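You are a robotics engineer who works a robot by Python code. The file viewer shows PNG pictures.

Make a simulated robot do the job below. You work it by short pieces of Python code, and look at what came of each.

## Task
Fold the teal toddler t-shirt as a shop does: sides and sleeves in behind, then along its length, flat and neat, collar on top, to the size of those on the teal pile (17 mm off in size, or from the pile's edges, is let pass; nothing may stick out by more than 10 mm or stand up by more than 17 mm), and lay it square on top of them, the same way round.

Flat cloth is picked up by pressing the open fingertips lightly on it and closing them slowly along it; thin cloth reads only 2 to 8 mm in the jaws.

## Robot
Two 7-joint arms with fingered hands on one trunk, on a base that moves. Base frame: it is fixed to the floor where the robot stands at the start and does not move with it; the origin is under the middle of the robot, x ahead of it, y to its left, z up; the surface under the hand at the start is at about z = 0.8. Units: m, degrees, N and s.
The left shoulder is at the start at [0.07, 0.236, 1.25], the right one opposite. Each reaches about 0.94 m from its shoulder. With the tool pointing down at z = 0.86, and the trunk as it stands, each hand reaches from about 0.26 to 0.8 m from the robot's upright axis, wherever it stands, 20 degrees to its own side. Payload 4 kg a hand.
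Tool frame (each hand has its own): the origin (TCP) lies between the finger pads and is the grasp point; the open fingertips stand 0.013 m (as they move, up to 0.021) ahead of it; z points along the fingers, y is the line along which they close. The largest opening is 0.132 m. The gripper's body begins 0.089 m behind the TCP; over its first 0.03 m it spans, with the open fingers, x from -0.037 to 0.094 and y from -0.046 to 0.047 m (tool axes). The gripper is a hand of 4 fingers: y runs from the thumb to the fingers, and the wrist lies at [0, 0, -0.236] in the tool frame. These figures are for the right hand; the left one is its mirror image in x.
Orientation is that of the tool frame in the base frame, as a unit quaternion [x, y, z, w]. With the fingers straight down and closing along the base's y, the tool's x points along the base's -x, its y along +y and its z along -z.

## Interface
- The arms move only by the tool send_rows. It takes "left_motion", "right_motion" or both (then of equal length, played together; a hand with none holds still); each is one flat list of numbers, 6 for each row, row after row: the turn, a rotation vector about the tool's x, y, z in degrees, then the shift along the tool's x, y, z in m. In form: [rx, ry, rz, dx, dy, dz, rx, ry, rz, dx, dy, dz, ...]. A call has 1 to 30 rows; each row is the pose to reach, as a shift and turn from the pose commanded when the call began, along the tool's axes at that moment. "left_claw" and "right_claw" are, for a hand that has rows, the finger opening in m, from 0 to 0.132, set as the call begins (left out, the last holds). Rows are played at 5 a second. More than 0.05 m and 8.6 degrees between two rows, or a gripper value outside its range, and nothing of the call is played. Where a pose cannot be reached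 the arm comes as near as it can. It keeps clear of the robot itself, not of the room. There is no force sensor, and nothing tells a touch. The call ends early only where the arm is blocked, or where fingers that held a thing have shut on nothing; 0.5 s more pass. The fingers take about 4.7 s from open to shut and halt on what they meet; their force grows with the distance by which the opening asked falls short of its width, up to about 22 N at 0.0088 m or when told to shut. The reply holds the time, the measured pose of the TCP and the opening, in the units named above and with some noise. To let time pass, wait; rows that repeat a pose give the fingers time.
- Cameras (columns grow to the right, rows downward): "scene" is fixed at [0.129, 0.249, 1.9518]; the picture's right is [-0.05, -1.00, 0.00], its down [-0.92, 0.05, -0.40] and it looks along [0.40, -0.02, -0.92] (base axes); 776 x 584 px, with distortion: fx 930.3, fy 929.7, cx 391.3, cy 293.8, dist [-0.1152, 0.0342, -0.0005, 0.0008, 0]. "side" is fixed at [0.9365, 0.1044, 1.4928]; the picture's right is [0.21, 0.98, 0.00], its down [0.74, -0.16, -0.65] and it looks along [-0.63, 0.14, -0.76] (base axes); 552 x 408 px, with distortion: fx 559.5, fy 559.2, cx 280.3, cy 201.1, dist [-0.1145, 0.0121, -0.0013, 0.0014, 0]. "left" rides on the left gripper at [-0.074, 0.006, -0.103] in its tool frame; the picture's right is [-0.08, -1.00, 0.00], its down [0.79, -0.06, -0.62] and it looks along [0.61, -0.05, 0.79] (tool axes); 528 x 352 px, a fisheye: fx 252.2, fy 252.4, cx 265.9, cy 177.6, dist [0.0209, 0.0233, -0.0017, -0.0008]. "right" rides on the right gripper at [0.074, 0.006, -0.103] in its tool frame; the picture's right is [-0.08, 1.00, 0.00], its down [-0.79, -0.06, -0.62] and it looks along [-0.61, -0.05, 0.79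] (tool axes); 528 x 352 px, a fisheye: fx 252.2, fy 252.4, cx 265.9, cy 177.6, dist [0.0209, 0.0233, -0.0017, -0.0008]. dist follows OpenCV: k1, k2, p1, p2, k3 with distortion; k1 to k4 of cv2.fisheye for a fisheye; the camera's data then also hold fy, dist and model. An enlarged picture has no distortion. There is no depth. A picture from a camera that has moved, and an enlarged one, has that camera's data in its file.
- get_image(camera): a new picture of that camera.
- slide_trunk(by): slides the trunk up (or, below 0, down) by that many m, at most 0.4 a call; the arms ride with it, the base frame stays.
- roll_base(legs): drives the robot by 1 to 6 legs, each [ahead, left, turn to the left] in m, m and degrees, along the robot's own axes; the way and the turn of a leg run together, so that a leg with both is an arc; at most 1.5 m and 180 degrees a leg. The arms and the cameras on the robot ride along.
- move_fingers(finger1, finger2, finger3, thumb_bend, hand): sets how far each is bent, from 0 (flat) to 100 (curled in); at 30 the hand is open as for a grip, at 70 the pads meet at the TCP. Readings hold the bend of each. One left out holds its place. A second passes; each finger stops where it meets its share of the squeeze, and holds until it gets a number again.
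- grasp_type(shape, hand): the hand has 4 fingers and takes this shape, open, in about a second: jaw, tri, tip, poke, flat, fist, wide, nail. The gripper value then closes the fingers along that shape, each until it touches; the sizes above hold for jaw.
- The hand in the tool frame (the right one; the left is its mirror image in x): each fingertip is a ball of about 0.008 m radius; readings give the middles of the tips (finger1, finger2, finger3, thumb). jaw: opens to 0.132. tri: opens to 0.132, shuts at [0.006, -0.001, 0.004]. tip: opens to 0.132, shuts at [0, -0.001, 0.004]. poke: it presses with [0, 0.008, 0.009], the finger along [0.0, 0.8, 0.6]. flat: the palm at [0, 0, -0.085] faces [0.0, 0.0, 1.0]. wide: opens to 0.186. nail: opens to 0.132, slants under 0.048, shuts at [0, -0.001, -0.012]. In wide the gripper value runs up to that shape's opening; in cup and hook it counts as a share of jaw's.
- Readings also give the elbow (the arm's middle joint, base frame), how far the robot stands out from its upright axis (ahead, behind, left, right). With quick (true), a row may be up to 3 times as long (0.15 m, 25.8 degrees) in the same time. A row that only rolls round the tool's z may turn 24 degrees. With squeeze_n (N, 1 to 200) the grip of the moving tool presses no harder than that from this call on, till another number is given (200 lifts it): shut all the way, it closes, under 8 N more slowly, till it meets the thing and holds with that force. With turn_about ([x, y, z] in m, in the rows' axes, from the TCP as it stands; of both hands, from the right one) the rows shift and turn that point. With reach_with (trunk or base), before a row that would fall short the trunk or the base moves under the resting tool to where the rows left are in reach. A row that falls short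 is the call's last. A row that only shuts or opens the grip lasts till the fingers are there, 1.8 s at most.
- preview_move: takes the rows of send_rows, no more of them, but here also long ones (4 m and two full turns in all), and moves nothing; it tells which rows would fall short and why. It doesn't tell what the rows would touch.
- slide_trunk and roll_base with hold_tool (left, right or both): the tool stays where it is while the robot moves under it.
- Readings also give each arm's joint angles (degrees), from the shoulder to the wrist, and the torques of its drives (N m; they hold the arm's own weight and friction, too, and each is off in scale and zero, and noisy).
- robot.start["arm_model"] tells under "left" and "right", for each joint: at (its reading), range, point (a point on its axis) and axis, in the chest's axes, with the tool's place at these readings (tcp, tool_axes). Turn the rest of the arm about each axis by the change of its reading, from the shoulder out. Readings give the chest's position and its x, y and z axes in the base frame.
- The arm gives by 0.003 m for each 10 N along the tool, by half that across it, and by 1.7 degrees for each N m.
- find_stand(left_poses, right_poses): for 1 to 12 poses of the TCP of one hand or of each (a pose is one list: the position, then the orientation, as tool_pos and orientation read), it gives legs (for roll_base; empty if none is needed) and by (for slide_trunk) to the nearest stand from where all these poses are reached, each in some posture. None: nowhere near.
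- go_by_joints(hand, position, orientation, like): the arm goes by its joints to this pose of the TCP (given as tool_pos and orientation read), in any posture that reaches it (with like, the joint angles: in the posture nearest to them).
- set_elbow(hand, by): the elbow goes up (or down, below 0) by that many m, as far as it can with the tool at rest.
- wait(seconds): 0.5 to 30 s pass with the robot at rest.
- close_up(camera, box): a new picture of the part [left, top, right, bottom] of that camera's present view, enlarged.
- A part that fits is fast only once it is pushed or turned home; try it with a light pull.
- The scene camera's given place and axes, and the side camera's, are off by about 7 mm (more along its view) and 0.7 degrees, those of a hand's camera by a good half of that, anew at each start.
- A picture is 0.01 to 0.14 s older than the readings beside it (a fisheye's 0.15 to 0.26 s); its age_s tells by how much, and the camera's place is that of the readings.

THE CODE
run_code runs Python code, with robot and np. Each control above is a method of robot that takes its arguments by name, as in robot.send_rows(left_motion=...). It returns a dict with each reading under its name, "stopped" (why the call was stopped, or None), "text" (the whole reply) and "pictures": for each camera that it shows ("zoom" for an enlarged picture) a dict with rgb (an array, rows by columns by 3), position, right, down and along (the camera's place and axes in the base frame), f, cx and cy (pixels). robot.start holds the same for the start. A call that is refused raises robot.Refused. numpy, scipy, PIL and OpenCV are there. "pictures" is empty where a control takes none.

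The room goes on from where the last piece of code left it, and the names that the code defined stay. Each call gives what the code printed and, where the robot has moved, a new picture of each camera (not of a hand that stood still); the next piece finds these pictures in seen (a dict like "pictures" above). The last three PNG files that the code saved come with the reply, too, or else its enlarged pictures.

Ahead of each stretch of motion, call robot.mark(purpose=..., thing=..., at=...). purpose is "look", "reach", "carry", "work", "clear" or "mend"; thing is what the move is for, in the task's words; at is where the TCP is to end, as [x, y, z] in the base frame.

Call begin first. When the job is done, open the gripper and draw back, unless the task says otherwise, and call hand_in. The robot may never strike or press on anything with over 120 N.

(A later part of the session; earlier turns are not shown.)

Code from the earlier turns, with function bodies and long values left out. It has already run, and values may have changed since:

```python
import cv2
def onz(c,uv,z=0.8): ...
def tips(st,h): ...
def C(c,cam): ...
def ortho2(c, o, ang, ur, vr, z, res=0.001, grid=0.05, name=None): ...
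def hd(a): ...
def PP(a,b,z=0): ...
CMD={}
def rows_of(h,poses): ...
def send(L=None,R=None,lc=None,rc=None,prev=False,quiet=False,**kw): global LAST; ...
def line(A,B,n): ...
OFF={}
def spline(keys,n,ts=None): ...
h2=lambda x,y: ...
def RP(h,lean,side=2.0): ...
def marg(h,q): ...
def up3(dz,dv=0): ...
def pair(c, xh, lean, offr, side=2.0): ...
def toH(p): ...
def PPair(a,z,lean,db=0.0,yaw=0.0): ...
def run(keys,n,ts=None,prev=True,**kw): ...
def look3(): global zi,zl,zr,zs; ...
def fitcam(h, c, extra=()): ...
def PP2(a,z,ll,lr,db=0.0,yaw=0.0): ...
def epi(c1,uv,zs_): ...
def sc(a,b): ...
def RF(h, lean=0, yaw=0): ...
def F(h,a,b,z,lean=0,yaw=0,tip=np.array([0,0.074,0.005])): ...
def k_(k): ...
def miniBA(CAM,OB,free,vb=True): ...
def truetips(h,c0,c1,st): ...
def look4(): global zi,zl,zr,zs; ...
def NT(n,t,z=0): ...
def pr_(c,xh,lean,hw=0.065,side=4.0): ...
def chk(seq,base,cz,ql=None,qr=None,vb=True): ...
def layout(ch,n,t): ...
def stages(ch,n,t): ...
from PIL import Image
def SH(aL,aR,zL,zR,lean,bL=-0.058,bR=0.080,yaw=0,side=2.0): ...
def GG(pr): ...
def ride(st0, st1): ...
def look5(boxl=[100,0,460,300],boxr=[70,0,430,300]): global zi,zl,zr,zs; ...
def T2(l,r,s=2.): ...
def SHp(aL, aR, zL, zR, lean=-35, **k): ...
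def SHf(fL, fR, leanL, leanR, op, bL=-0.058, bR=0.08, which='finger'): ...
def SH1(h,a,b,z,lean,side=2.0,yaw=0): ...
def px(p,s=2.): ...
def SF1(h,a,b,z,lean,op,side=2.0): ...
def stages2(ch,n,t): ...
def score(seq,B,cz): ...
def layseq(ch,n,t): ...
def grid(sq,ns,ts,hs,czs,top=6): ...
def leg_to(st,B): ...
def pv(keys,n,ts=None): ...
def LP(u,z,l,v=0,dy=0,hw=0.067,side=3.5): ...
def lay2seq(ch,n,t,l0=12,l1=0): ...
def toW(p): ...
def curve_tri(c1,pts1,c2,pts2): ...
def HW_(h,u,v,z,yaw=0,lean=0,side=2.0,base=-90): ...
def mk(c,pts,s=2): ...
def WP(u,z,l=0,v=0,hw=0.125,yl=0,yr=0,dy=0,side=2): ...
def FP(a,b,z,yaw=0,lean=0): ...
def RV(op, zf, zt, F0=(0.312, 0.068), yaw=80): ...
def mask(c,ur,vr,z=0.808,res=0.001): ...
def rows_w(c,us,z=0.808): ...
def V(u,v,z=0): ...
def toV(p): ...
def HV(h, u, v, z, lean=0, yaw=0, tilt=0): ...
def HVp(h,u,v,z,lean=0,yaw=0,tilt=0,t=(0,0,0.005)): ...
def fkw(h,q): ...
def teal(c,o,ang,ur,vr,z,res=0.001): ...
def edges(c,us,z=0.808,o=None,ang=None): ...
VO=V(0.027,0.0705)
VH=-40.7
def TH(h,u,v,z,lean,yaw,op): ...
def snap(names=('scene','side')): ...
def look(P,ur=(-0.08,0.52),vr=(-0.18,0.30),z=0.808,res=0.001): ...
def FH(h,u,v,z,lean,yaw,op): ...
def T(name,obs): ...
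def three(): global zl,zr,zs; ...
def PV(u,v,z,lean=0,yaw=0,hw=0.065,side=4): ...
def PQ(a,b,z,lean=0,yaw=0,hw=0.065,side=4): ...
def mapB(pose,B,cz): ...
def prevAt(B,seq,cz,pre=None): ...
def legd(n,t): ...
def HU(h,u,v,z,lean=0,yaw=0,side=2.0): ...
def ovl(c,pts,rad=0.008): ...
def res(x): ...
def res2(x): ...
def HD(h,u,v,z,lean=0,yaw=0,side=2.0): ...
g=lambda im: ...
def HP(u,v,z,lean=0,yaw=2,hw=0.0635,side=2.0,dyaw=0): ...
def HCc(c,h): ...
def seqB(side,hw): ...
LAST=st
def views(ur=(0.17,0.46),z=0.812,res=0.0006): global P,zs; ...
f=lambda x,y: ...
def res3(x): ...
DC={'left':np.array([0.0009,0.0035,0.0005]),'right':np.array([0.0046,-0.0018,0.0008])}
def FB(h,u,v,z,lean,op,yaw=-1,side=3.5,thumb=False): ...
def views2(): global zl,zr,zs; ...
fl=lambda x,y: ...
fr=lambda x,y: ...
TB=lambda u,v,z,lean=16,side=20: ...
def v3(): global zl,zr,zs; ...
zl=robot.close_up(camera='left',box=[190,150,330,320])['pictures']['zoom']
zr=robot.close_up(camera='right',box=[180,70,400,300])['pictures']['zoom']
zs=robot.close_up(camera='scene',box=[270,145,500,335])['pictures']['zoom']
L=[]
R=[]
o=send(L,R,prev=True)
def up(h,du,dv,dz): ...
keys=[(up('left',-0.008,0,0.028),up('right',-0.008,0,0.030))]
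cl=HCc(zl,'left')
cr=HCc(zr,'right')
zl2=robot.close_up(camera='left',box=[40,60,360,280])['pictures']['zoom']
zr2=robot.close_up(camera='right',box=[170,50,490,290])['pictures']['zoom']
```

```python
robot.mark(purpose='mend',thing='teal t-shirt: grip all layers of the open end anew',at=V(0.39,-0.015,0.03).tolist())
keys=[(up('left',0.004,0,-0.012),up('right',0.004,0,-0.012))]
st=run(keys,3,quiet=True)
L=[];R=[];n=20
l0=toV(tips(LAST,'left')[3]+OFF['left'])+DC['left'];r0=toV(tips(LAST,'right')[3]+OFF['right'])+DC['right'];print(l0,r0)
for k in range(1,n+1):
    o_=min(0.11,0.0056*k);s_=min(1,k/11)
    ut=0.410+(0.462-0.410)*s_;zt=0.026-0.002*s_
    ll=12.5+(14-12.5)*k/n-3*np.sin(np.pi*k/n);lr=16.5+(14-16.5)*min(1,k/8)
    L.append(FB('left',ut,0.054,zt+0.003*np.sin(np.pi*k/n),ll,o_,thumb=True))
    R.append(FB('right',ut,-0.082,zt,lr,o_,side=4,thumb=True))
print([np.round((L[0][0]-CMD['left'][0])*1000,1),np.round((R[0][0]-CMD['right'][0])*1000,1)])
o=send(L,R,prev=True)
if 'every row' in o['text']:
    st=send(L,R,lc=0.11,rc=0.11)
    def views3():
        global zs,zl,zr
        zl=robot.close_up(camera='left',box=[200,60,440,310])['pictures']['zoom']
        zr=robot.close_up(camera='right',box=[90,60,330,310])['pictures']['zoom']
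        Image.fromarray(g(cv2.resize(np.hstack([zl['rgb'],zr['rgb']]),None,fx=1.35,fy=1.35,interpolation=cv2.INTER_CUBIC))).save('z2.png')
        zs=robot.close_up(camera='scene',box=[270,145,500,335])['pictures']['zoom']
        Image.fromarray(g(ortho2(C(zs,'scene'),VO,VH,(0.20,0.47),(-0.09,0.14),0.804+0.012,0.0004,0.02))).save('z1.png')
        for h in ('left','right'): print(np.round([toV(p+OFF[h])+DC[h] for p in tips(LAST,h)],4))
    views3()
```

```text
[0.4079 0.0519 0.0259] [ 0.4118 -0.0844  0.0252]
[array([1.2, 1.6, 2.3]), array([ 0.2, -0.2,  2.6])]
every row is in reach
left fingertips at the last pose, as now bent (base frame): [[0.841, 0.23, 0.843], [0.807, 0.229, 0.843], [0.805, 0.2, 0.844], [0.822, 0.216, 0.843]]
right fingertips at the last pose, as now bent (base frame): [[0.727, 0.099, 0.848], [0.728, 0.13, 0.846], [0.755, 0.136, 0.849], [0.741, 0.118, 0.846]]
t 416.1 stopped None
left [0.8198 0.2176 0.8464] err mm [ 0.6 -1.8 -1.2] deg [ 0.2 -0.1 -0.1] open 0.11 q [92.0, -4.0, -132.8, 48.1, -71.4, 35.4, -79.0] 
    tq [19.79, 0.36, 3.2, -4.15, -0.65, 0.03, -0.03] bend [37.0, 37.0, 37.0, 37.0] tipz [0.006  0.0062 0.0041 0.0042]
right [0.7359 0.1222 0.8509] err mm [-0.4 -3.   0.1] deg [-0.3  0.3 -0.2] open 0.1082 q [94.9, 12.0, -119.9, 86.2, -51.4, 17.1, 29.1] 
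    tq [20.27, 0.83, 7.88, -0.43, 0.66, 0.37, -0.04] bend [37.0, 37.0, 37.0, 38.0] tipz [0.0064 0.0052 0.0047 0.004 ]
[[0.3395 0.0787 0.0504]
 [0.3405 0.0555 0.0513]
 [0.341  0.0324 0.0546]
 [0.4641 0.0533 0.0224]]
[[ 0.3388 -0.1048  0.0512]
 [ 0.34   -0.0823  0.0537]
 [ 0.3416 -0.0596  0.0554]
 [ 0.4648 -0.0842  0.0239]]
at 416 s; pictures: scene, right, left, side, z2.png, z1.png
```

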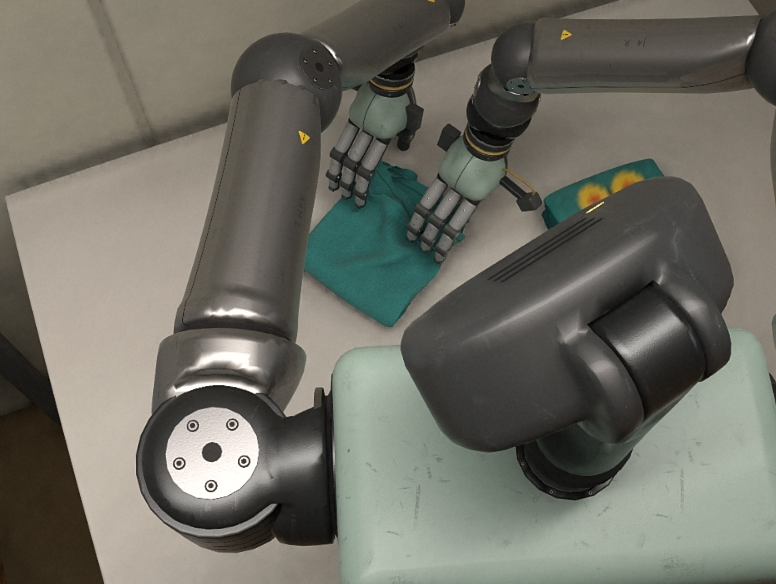

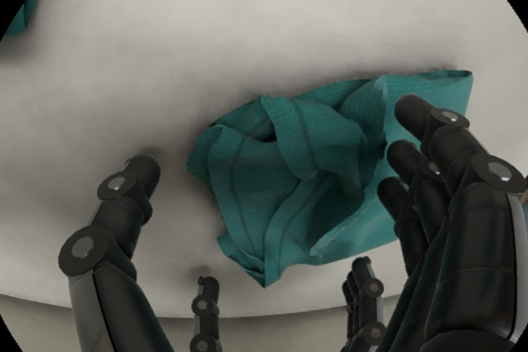

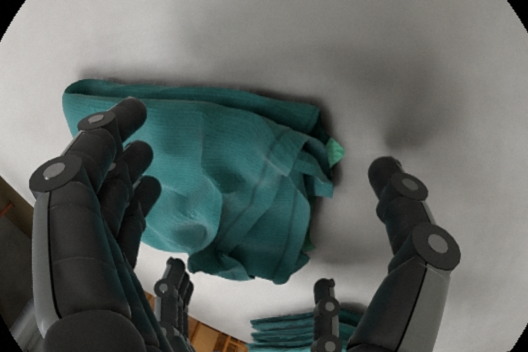

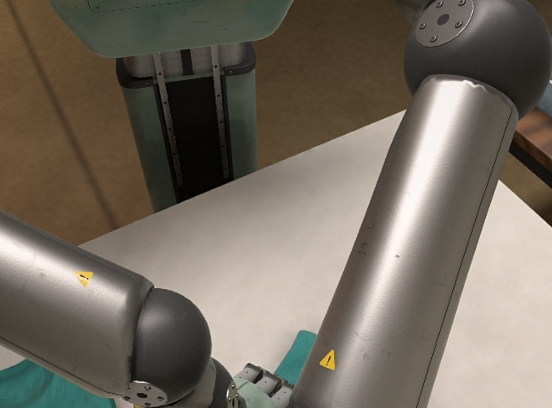

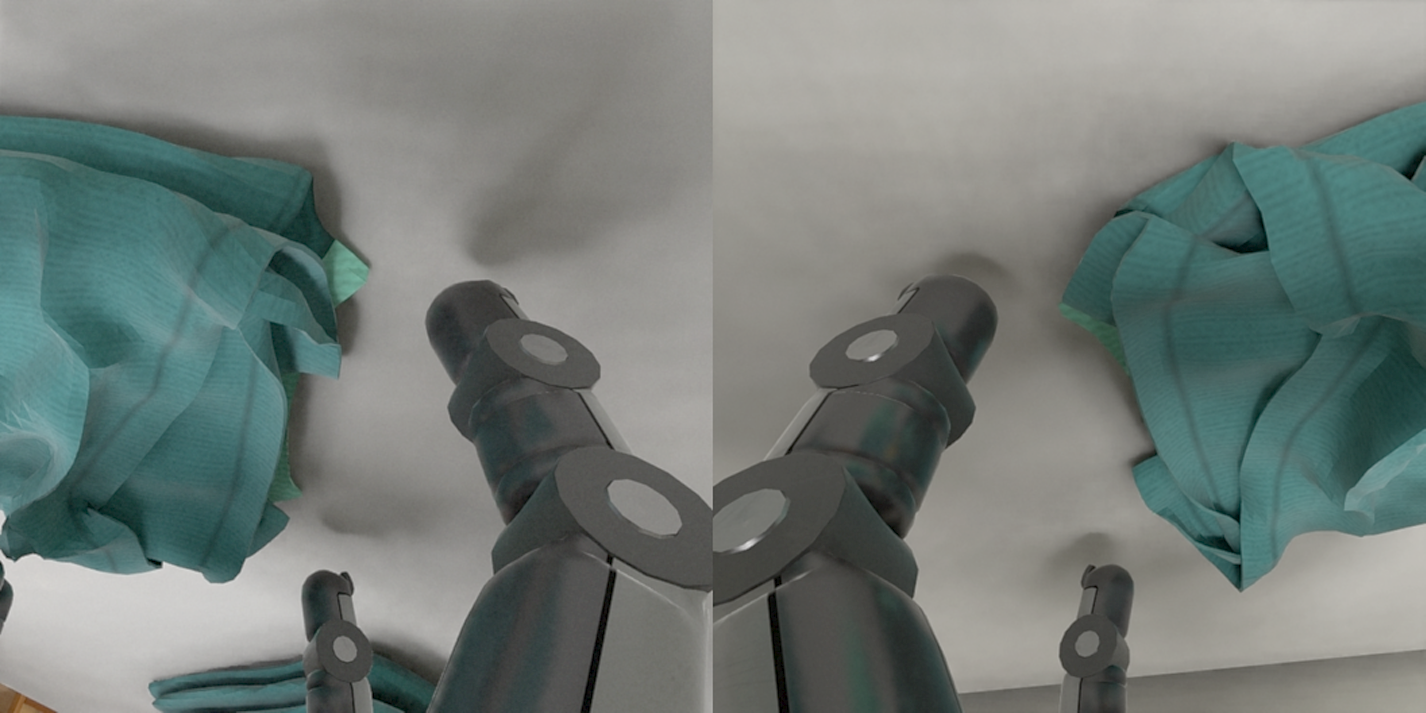

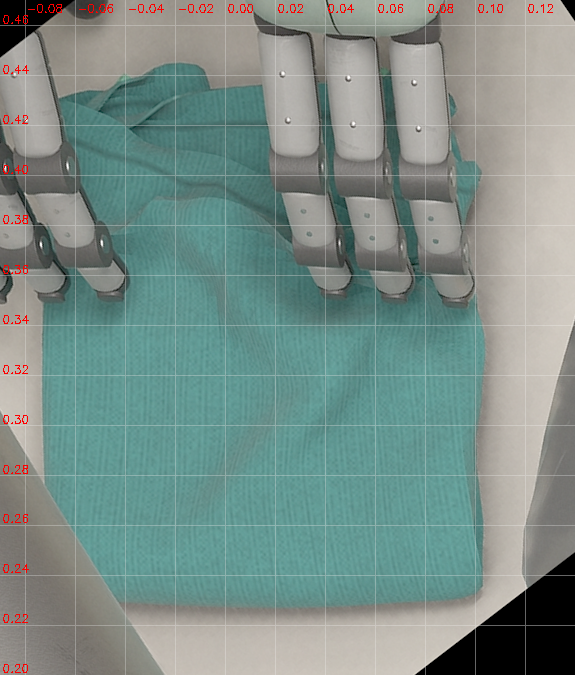

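```python
zr=robot.close_up(camera='right',box=[175,60,425,300])['pictures']['zoom']
zl=robot.close_up(camera='left',box=[130,85,350,300])['pictures']['zoom']
Image.fromarray(g(cv2.resize(zr['rgb'],None,fx=1.7,fy=1.7,interpolation=cv2.INTER_CUBIC))).save('z1.png')
Image.fromarray(g(cv2.resize(zl['rgb'],None,fx=1.7,fy=1.7,interpolation=cv2.INTER_CUBIC))).save('z2.png')
zs=robot.close_up(camera='scene',box=[340,150,490,290])['pictures']['zoom']
Image.fromarray(g(zs['rgb'])).save('z3.png')
```

```text
at 416 s; pictures: z1.png, z2.png, z3.png
```

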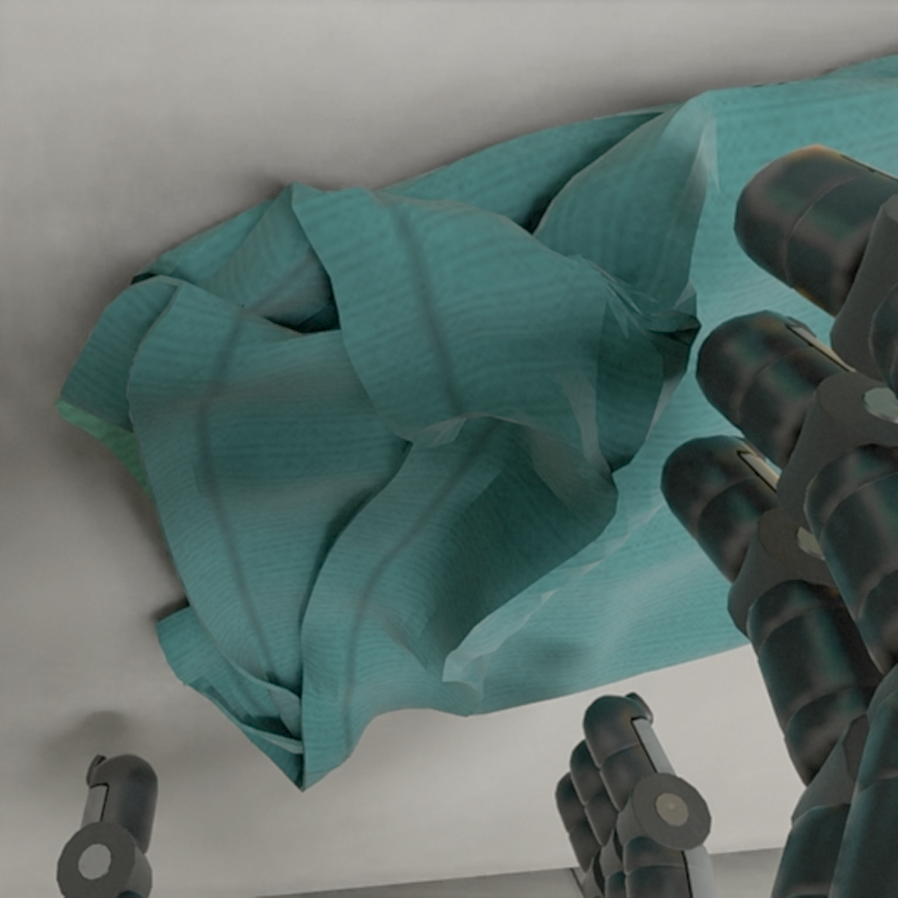

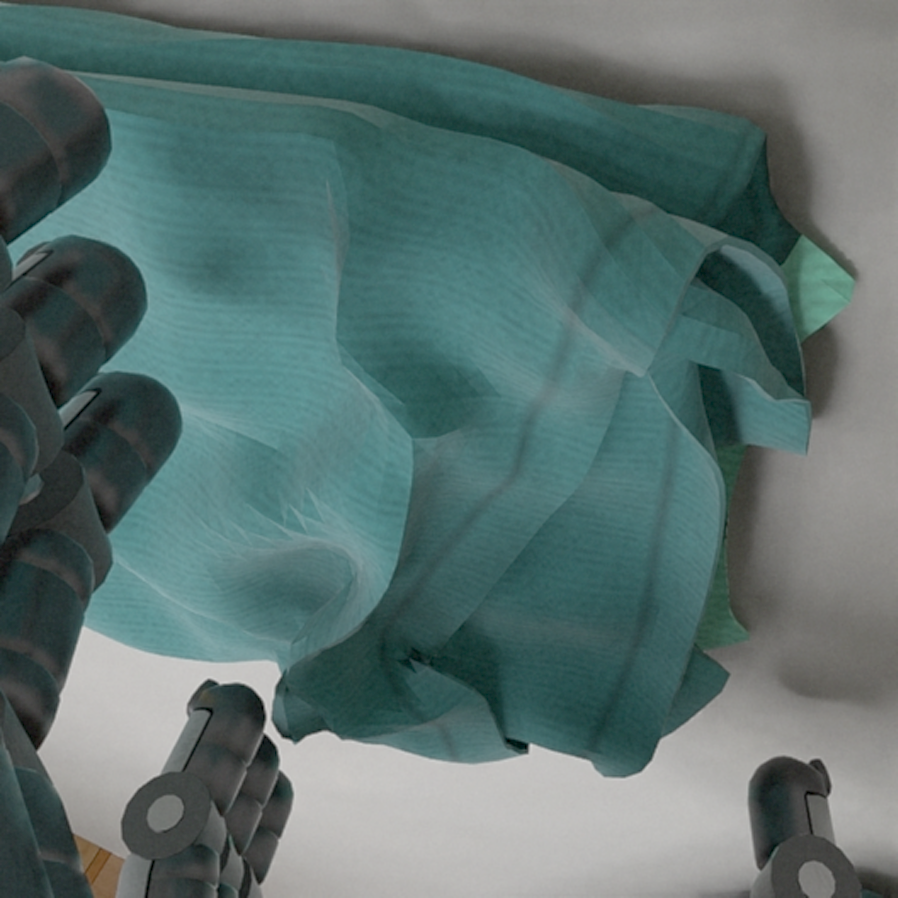

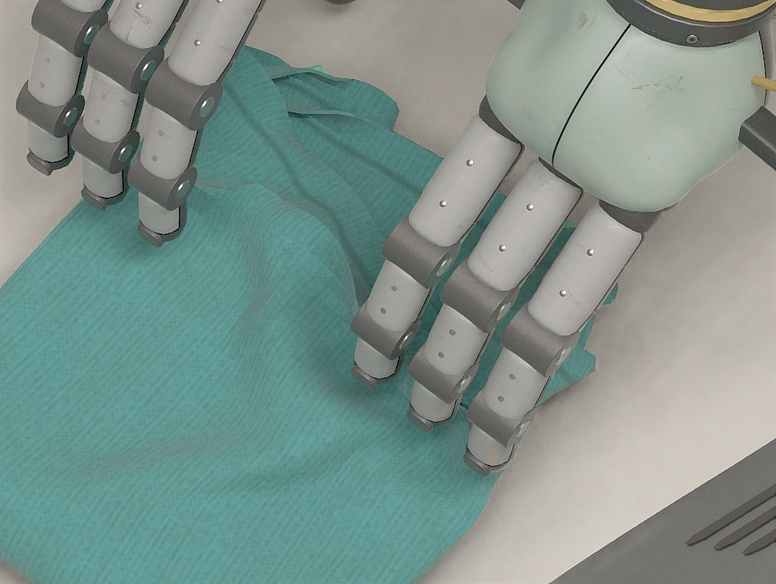

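```python
cl=HCc(zl,'left');cr=HCc(zr,'right');q=lambda x,y:(x/1.7,y/1.7)
T('hem kink',[(cr,q(405,440)),(cl,q(410,657))])
T('outer corner',[(cr,q(292,183)),(cl,q(527,750))])
T('pleat top',[(cr,q(700,330)),(cl,q(285,738))])
T('far kink',[(cr,q(303,790)),(cl,q(648,372))])
T('far flap corner',[(cr,q(156,622)),(cl,q(808,455))])
T('near tip',[(cr,q(57,403)),(cl,q(748,637))])
T('inner fold',[(cr,q(180,287)),(cl,q(630,777))])
for nm,c,uv in [('far shoulder corner',cl,q(762,128)),('far collar outer',cl,q(803,235)),('far tip',cl,q(858,285)),('near shoulder corner',cr,q(132,278))]:
    print(nm,[np.round(toV(onz(c,uv,0.804+z)[0]),4) for z in (0.003,0.008)])
Image.fromarray(g(np.hstack([ortho2(c,VO,VH,(0.30,0.47),(-0.09,0.13),0.804+0.028,0.0003,0.02) for c in (cr,cl)]))).save('o.png')
```

```text
hem kink [ 0.3777 -0.0561  0.0321] [array([18.9,  1. ]), array([16. , -0.7])]
outer corner [ 0.3989 -0.1095  0.0226] [array([-0.,  0.]), array([0., 0.])]
pleat top [ 0.342  -0.0844  0.0496] [array([-6.1, -1.1]), array([-3.6,  1.6])]
far kink [0.4176 0.0517 0.0425] [array([ 3. , -0.7]), array([5.9, 1.1])]
far flap corner [0.4468 0.0093 0.0066] [array([-0.4,  0.2]), array([-0.5, -0.2])]
near tip [ 0.4497 -0.0632  0.0004] [array([ 1.3, -0.4]), array([1.1, 0.5])]
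inner fold [ 0.4238 -0.0983  0.0272] [array([-15.3,   3.6]), array([-9.1, -2.6])]
far shoulder corner [array([0.4243, 0.0718, 0.003 ]), array([0.4243, 0.0741, 0.008 ])]
far collar outer [array([0.4348, 0.0547, 0.003 ]), array([0.4344, 0.0576, 0.008 ])]
far tip [array([0.4459, 0.0473, 0.003 ]), array([0.4451, 0.0504, 0.008 ])]
near shoulder corner [array([ 0.4279, -0.0891,  0.003 ]), array([ 0.4276, -0.0917,  0.008 ])]
at 416 s; pictures: o.png
```

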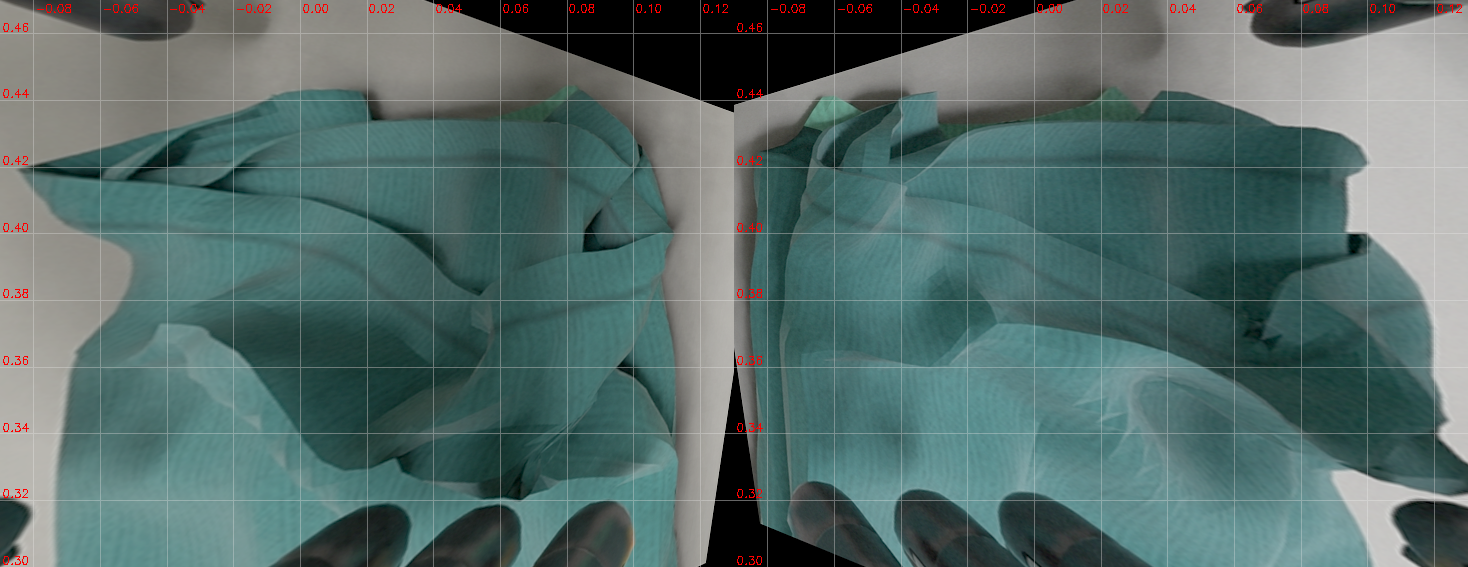

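```python
robot.mark(purpose='mend',thing='teal t-shirt: smooth the bunched hem',at=V(0.45,-0.082,0.025).tolist())
op=0.07
kL=[FB('left',0.355,0.056,0.056,10,0.095),FB('left',0.374,0.057,0.044,6,0.078),FB('left',0.377,0.057,0.019,4,op)]
kR=[FB('right',0.342,-0.080,0.070,12,0.095,side=4),FB('right',0.372,-0.079,0.058,6,0.078,side=4),FB('right',0.378,-0.079,0.0215,2,op,side=4)]
L1=spline([CMD['left']]+kL,11,[0,0.28,0.6,1]);R1=spline([CMD['right']]+kR,11,[0,0.28,0.6,1])
R2=line(R1[-1],FB('right',0.416,-0.080,0.019,2,op,side=4),8);L2=[L1[-1]]*8
o=send(L1+L2,R1+R2,prev=True)
if 'every row' in o['text']:
    st=send(L1+L2,R1+R2,lc=op,rc=op)
    zr=robot.close_up(camera='right',box=[190,60,480,300])['pictures']['zoom']
    zl=robot.close_up(camera='left',box=[130,85,380,310])['pictures']['zoom']
    Image.fromarray(g(cv2.resize(np.hstack([zl['rgb'],zr['rgb']]),None,fx=1.35,fy=1.35,interpolation=cv2.INTER_CUBIC))).save('z2.png')
    zs=robot.close_up(camera='scene',box=[290,145,500,335])['pictures']['zoom']
    Image.fromarray(g(zs['rgb'])).save('z3.png')
```

```text
every row is in reach
left fingertips at the last pose, as now bent (base frame): [[0.803, 0.266, 0.821], [0.788, 0.248, 0.824], [0.773, 0.231, 0.825], [0.883, 0.163, 0.815]]
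right fingertips at the last pose, as now bent (base frame): [[0.718, 0.109, 0.825], [0.733, 0.126, 0.827], [0.749, 0.143, 0.829], [0.828, 0.04, 0.824]]
t 420.4 stopped None
left [0.8345 0.2066 0.8239] err mm [-0.2 -1.1 -1.3] deg [ 0.3  0.3 -0.1] open 0.0698 q [91.6, 4.5, -125.6, 58.8, -62.7, 23.2, -73.8] 
    tq [19.28, 0.0, 4.47, -3.29, -0.11, 0.1, -0.07] bend [49.0, 49.0, 49.0, 49.0] tipz [0.0046 0.0047 0.0054 0.0039]
right [0.7799 0.0838 0.8299] err mm [-0.6 -3.5  0. ] deg [-0.4  0.  -0.3] open 0.0691 q [96.6, 9.2, -125.1, 84.0, -52.4, 9.4, 28.4] 
    tq [20.76, 1.84, 7.11, -0.9, 0.51, 0.08, 0.0] bend [49.0, 49.0, 49.0, 49.0] tipz [0.0047 0.0048 0.0045 0.0038]
at 420 s; pictures: scene, right, left, side, z2.png, z3.png
```

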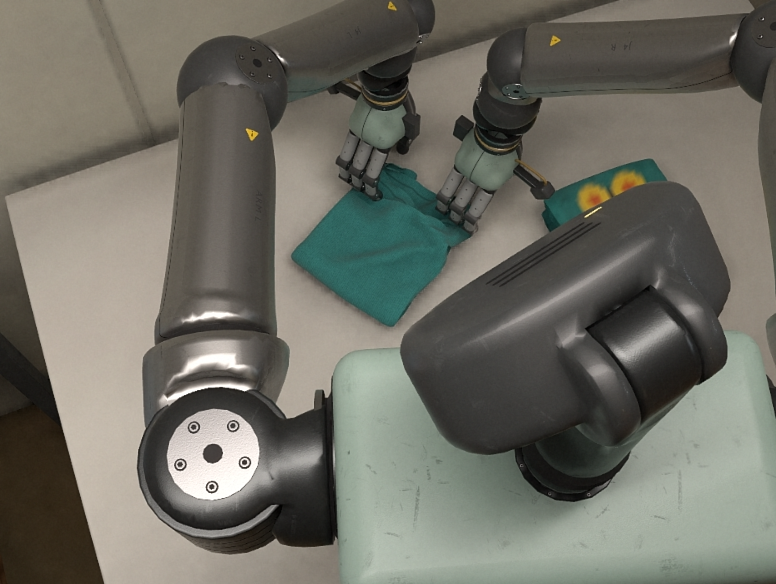

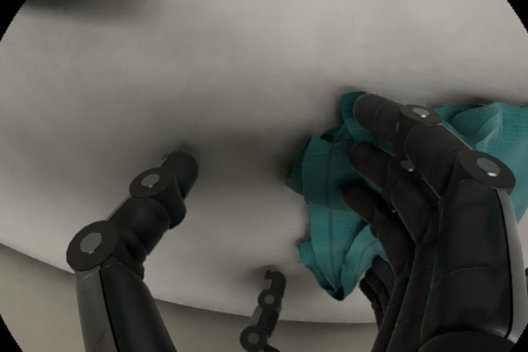

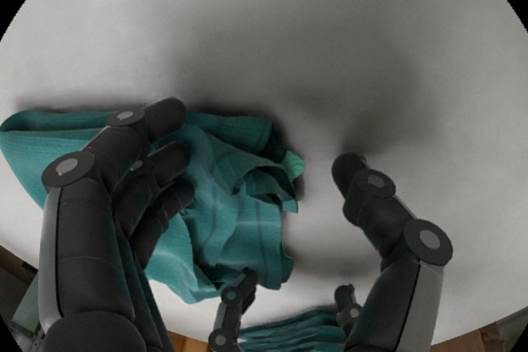

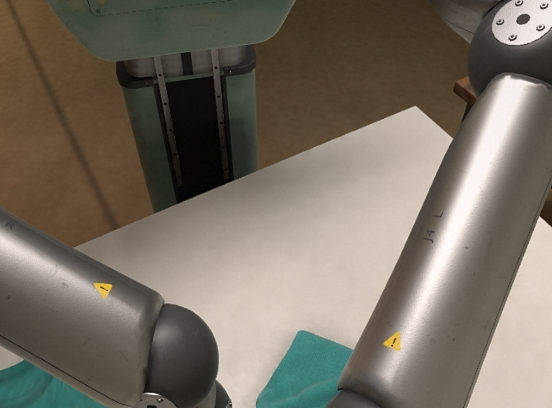

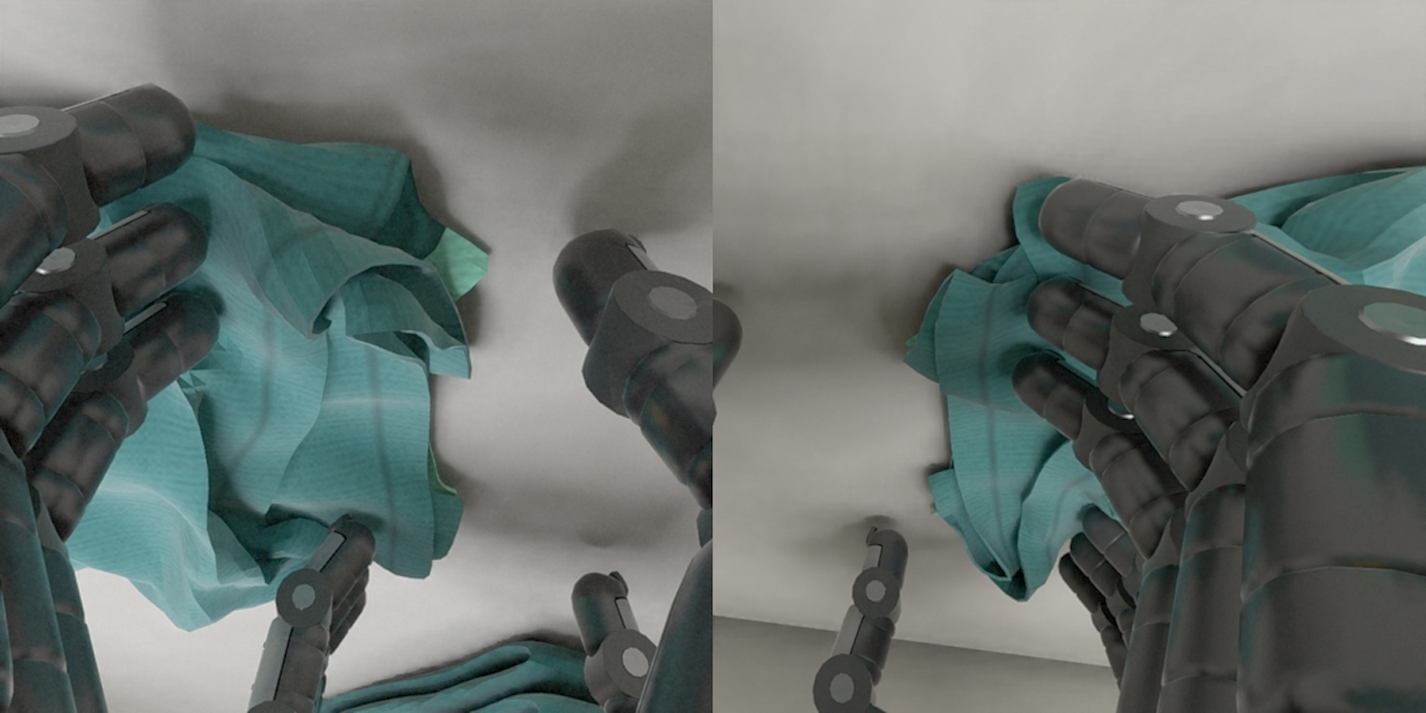

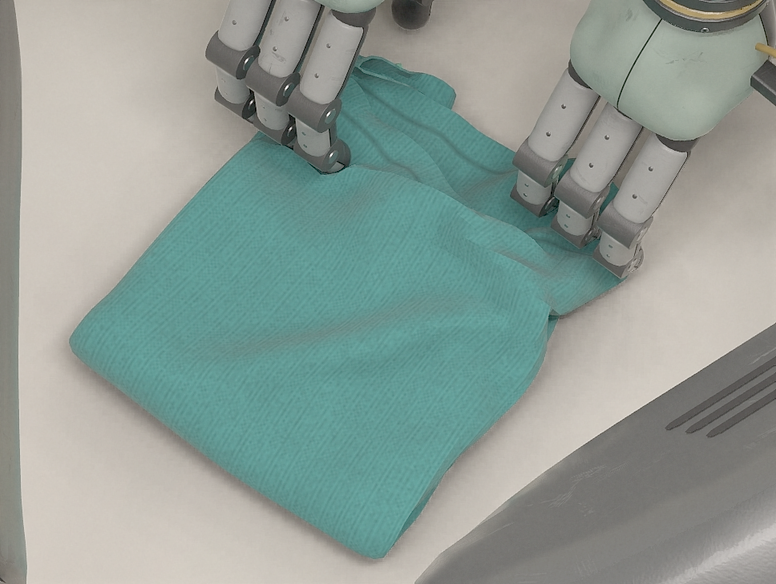

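```python
kL=[FB('left',0.378,0.058,0.055,4,0.07),FB('left',0.31,0.02,0.075,0,0.045),FB('left',0.246,-0.055,0.062,-14,0.03,side=0)]
kR=[FB('right',0.420,-0.080,0.045,2,0.07,side=4),FB('right',0.412,-0.078,0.064,2,0.07,side=3),FB('right',0.398,-0.072,0.064,0,0.07,side=2)]
L1=spline([CMD['left']]+kL,14,[0,0.25,0.6,1]);R1=spline([CMD['right']]+kR,14,[0,0.25,0.6,1])
o=send(L1,R1,prev=True)
o2=robot.preview_move(left_motion=rows_of('left',[L1[-1],FB('left',0.246,-0.055,0.017,-14,0.03,side=0)]),right_motion=rows_of('right',[R1[-1],FB('right',0.385,-0.072,0.014,0,0.07,side=2)]));print(o2['text'])
```

```text
every row is in reach
left fingertips at the last pose, as now bent (base frame): [[0.631, 0.266, 0.86], [0.616, 0.249, 0.86], [0.6, 0.231, 0.86], [0.679, 0.192, 0.882]]
right fingertips at the last pose, as now bent (base frame): [[0.724, 0.114, 0.871], [0.74, 0.131, 0.872], [0.756, 0.147, 0.872], [0.804, 0.072, 0.873]]
every row is in reach
left fingertips at the last pose, as now bent (base frame): [[0.631, 0.266, 0.815], [0.616, 0.249, 0.815], [0.601, 0.232, 0.815], [0.679, 0.193, 0.837]]
right fingertips at the last pose, as now bent (base frame): [[0.715, 0.122, 0.821], [0.73, 0.139, 0.822], [0.746, 0.155, 0.822], [0.795, 0.081, 0.823]]
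at 420 s; pictures: scene, side
```

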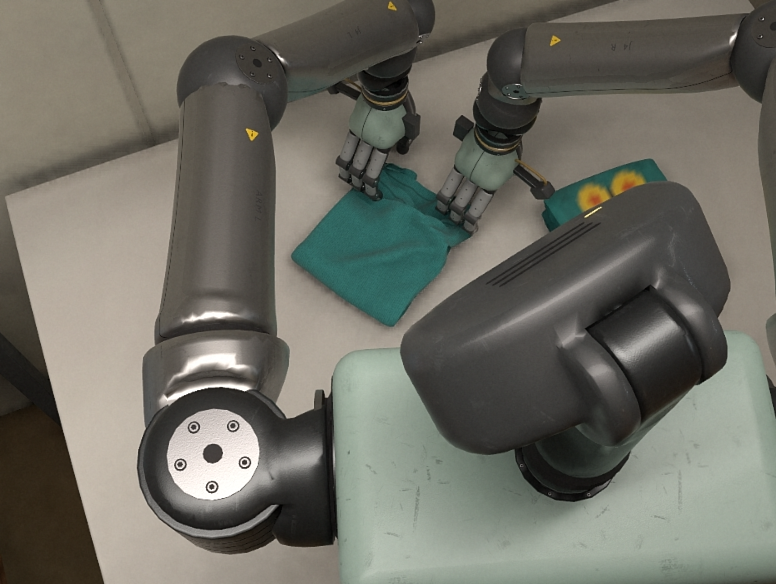

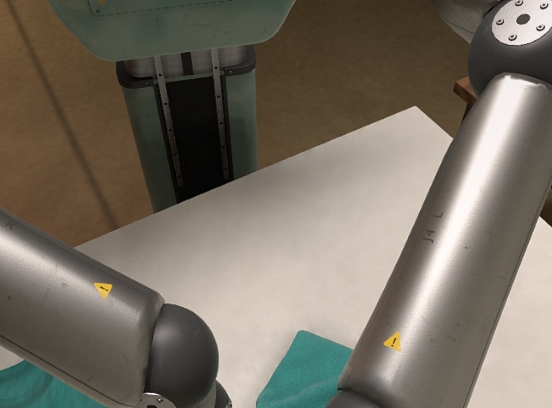

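```python
robot.mark(purpose='mend',thing='teal t-shirt: hold the fold end while smoothing the hem',at=V(0.27,-0.055,0.025).tolist())
st=send(L1,R1,lc=0.03)
P=snap(('scene','left','right'))
zr=robot.close_up(camera='right',box=[200,60,450,260])['pictures']['zoom']
zl=robot.close_up(camera='left',box=[250,80,500,300])['pictures']['zoom']
Image.fromarray(g(cv2.resize(np.hstack([zl['rgb'],zr['rgb']]),None,fx=1.35,fy=1.35,interpolation=cv2.INTER_CUBIC))).save('z2.png')
zs=robot.close_up(camera='scene',box=[340,145,500,285])['pictures']['zoom']
Image.fromarray(g(zs['rgb'])).save('z3.png')
Image.fromarray(g(np.hstack([ortho2(c,VO,VH,(0.30,0.47),(-0.09,0.13),0.804+0.022,0.0003,0.02) for c in (HCc(zr,'right'),C(zs,'scene'))]))).save('o.png')
```

```text
t 424.5 stopped None
left [0.6468 0.2209 0.8754] err mm [ 1.2 -1.8 -1.3] deg [ 0.5 -0.2 -0.3] open 0.0301 q [96.5, 34.6, -117.8, 127.2, -57.7, -20.4, -45.4] 
    tq [12.64, -0.96, 5.96, 0.57, 0.42, -0.18, -0.06] bend [61.0, 61.0, 61.0, 61.0] tipz [0.005  0.0053 0.0045 0.0036]
right [0.7716 0.1016 0.8769] err mm [-0.5 -3.7  0.5] deg [-0.1  0.1 -0.4] open 0.0691 q [100.7, 6.6, -122.5, 86.0, -57.7, 11.5, 32.2] 
    tq [21.0, 1.69, 7.32, -1.14, 0.37, 0.08, 0.01] bend [49.0, 49.0, 49.0, 49.0] tipz [0.0047 0.0048 0.0045 0.0038]
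at 425 s; pictures: scene, right, left, side, z2.png, z3.png, o.png
```

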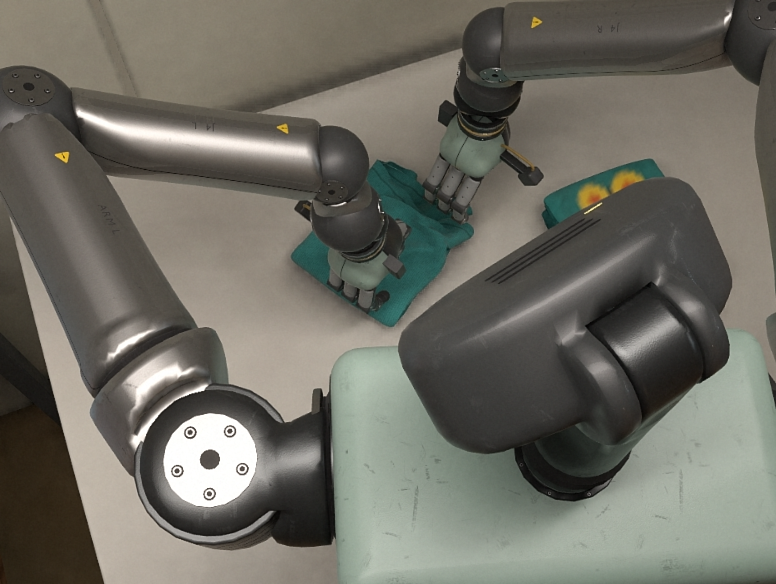

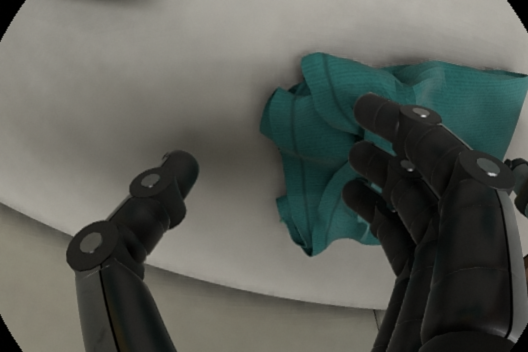

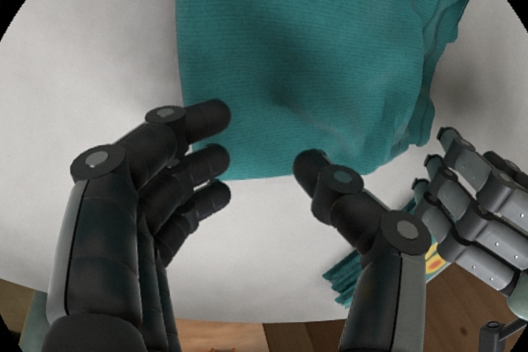

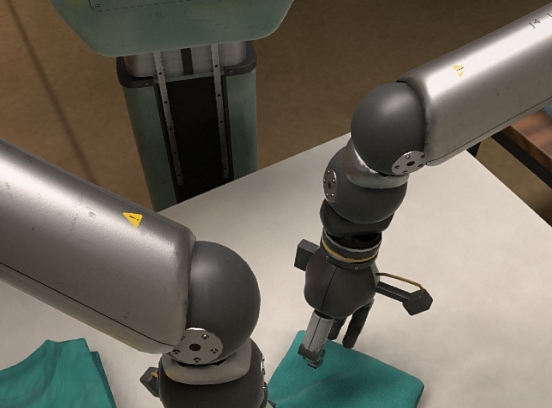

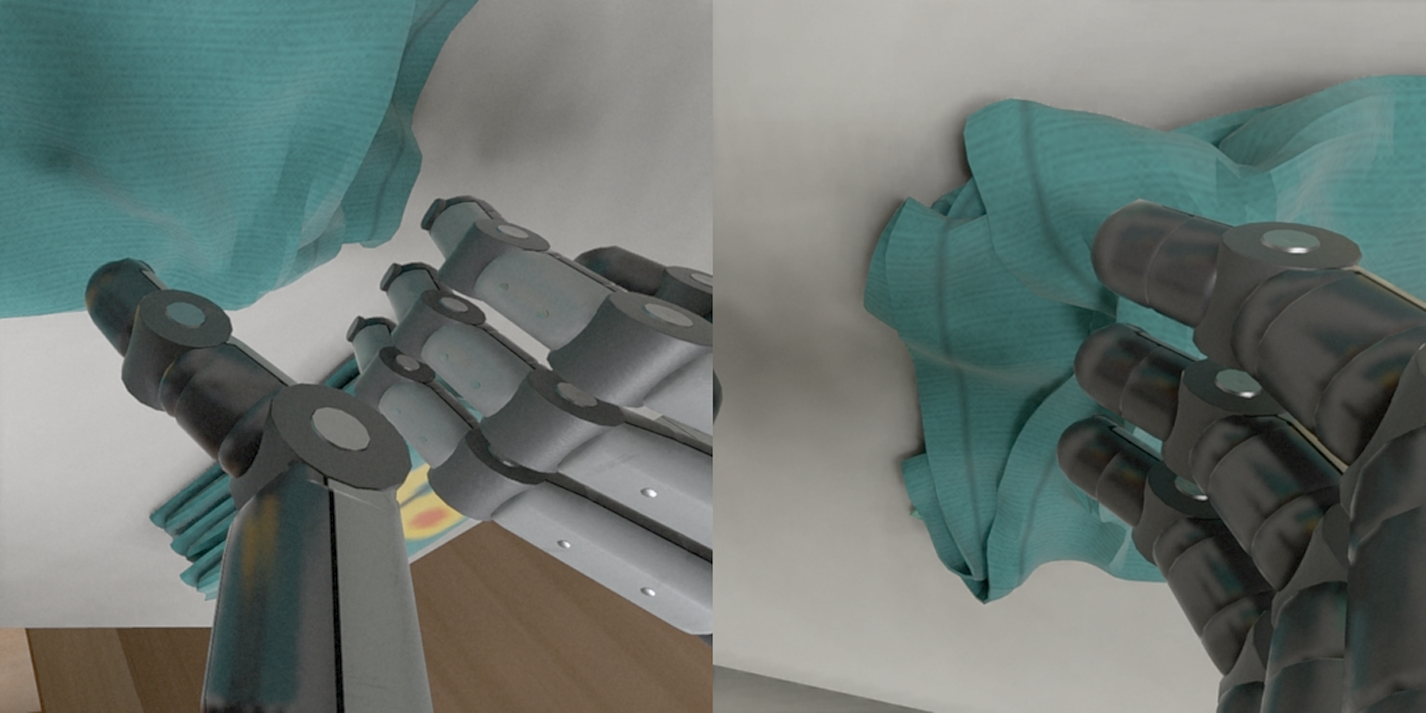

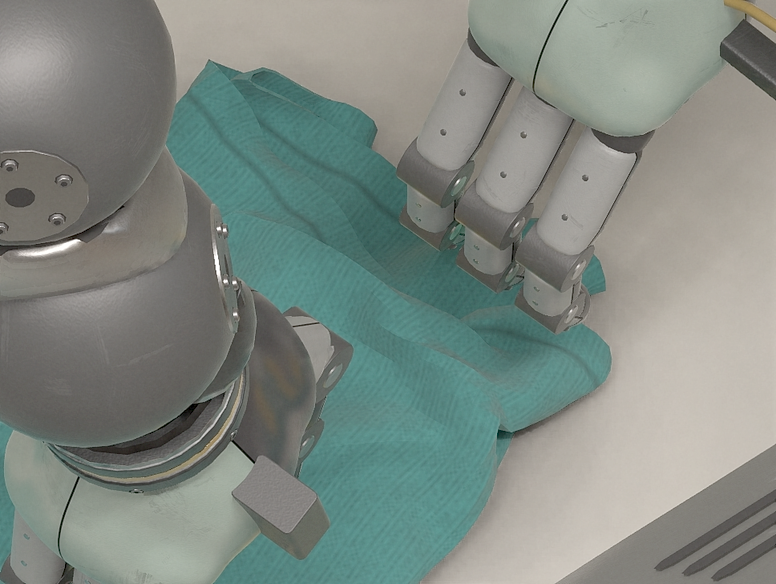

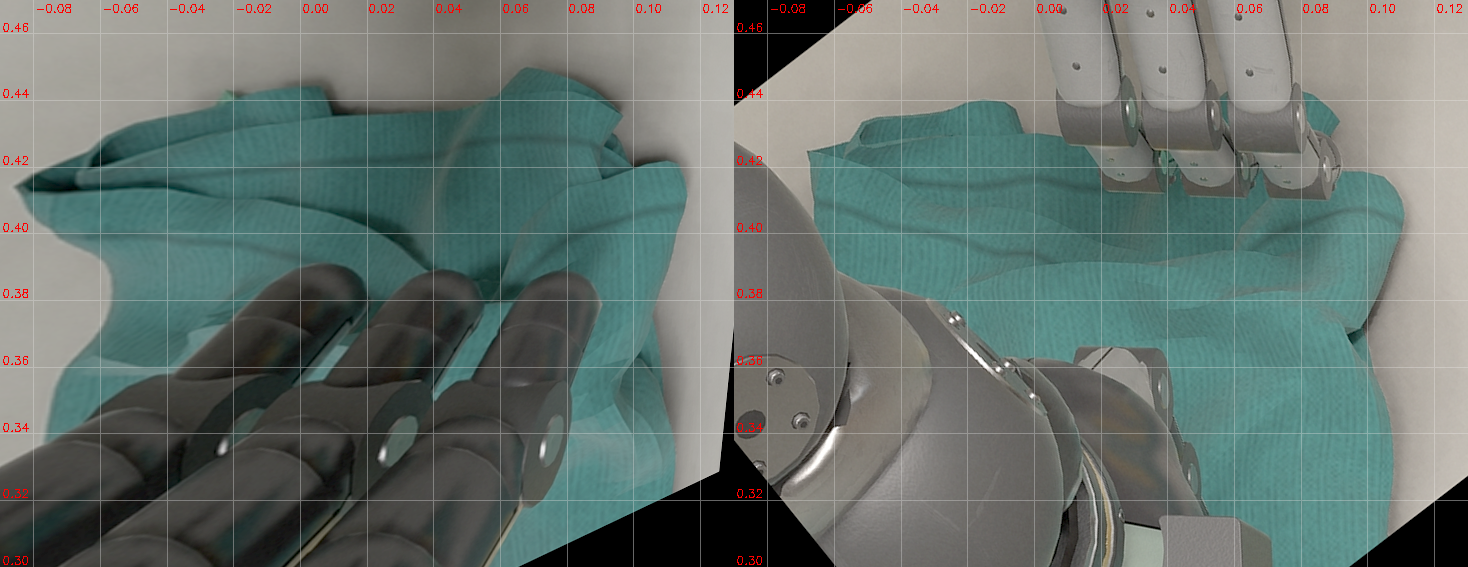

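```python
op=0.07
kL=[FB('left',0.247,-0.052,0.034,-14,0.03,side=0),FB('left',0.247,-0.052,0.0135,-14,0.03,side=0)]
kR=[FB('right',0.392,-0.056,0.040,0,op,side=1),FB('right',0.383,-0.055,0.0135,0,op,side=1)]
st=run([(kL[0],kR[0]),(kL[1],kR[1])],8)
def v4():
    global zs,zl,zr
    zr=robot.close_up(camera='right',box=[220,60,500,300])['pictures']['zoom']
    zs=robot.close_up(camera='scene',box=[340,145,500,285])['pictures']['zoom']
    Image.fromarray(g(cv2.resize(zr['rgb'],None,fx=1.5,fy=1.5,interpolation=cv2.INTER_CUBIC))).save('z2.png')
    Image.fromarray(g(zs['rgb'])).save('z3.png')
v4()
```

```text
t 426.6 stopped None
left [0.6494 0.2234 0.8284] err mm [ 1.1 -0.9  0.2] deg [ 0.4 -0.1 -0.2] open 0.0298 q [90.2, 34.1, -120.1, 122.0, -52.9, -24.7, -51.6] 
    tq [11.91, -0.58, 4.7, 1.05, 0.26, 0.23, -0.08] bend [61.0, 62.0, 62.0, 61.0] tipz [0.0059 0.0054 0.0049 0.0036]
right [0.7719 0.1245 0.8271] err mm [ 0.  -3.5  1.2] deg [-0.3  0.2 -0.4] open 0.0688 q [94.4, 0.4, -124.4, 76.8, -56.6, 11.3, 30.7] 
    tq [19.35, 1.57, 6.4, -0.9, 0.43, 0.29, -0.05] bend [49.0, 49.0, 49.0, 49.0] tipz [0.0047 0.0048 0.0045 0.0038]
at 427 s; pictures: scene, right, left, side, z2.png, z3.png
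```

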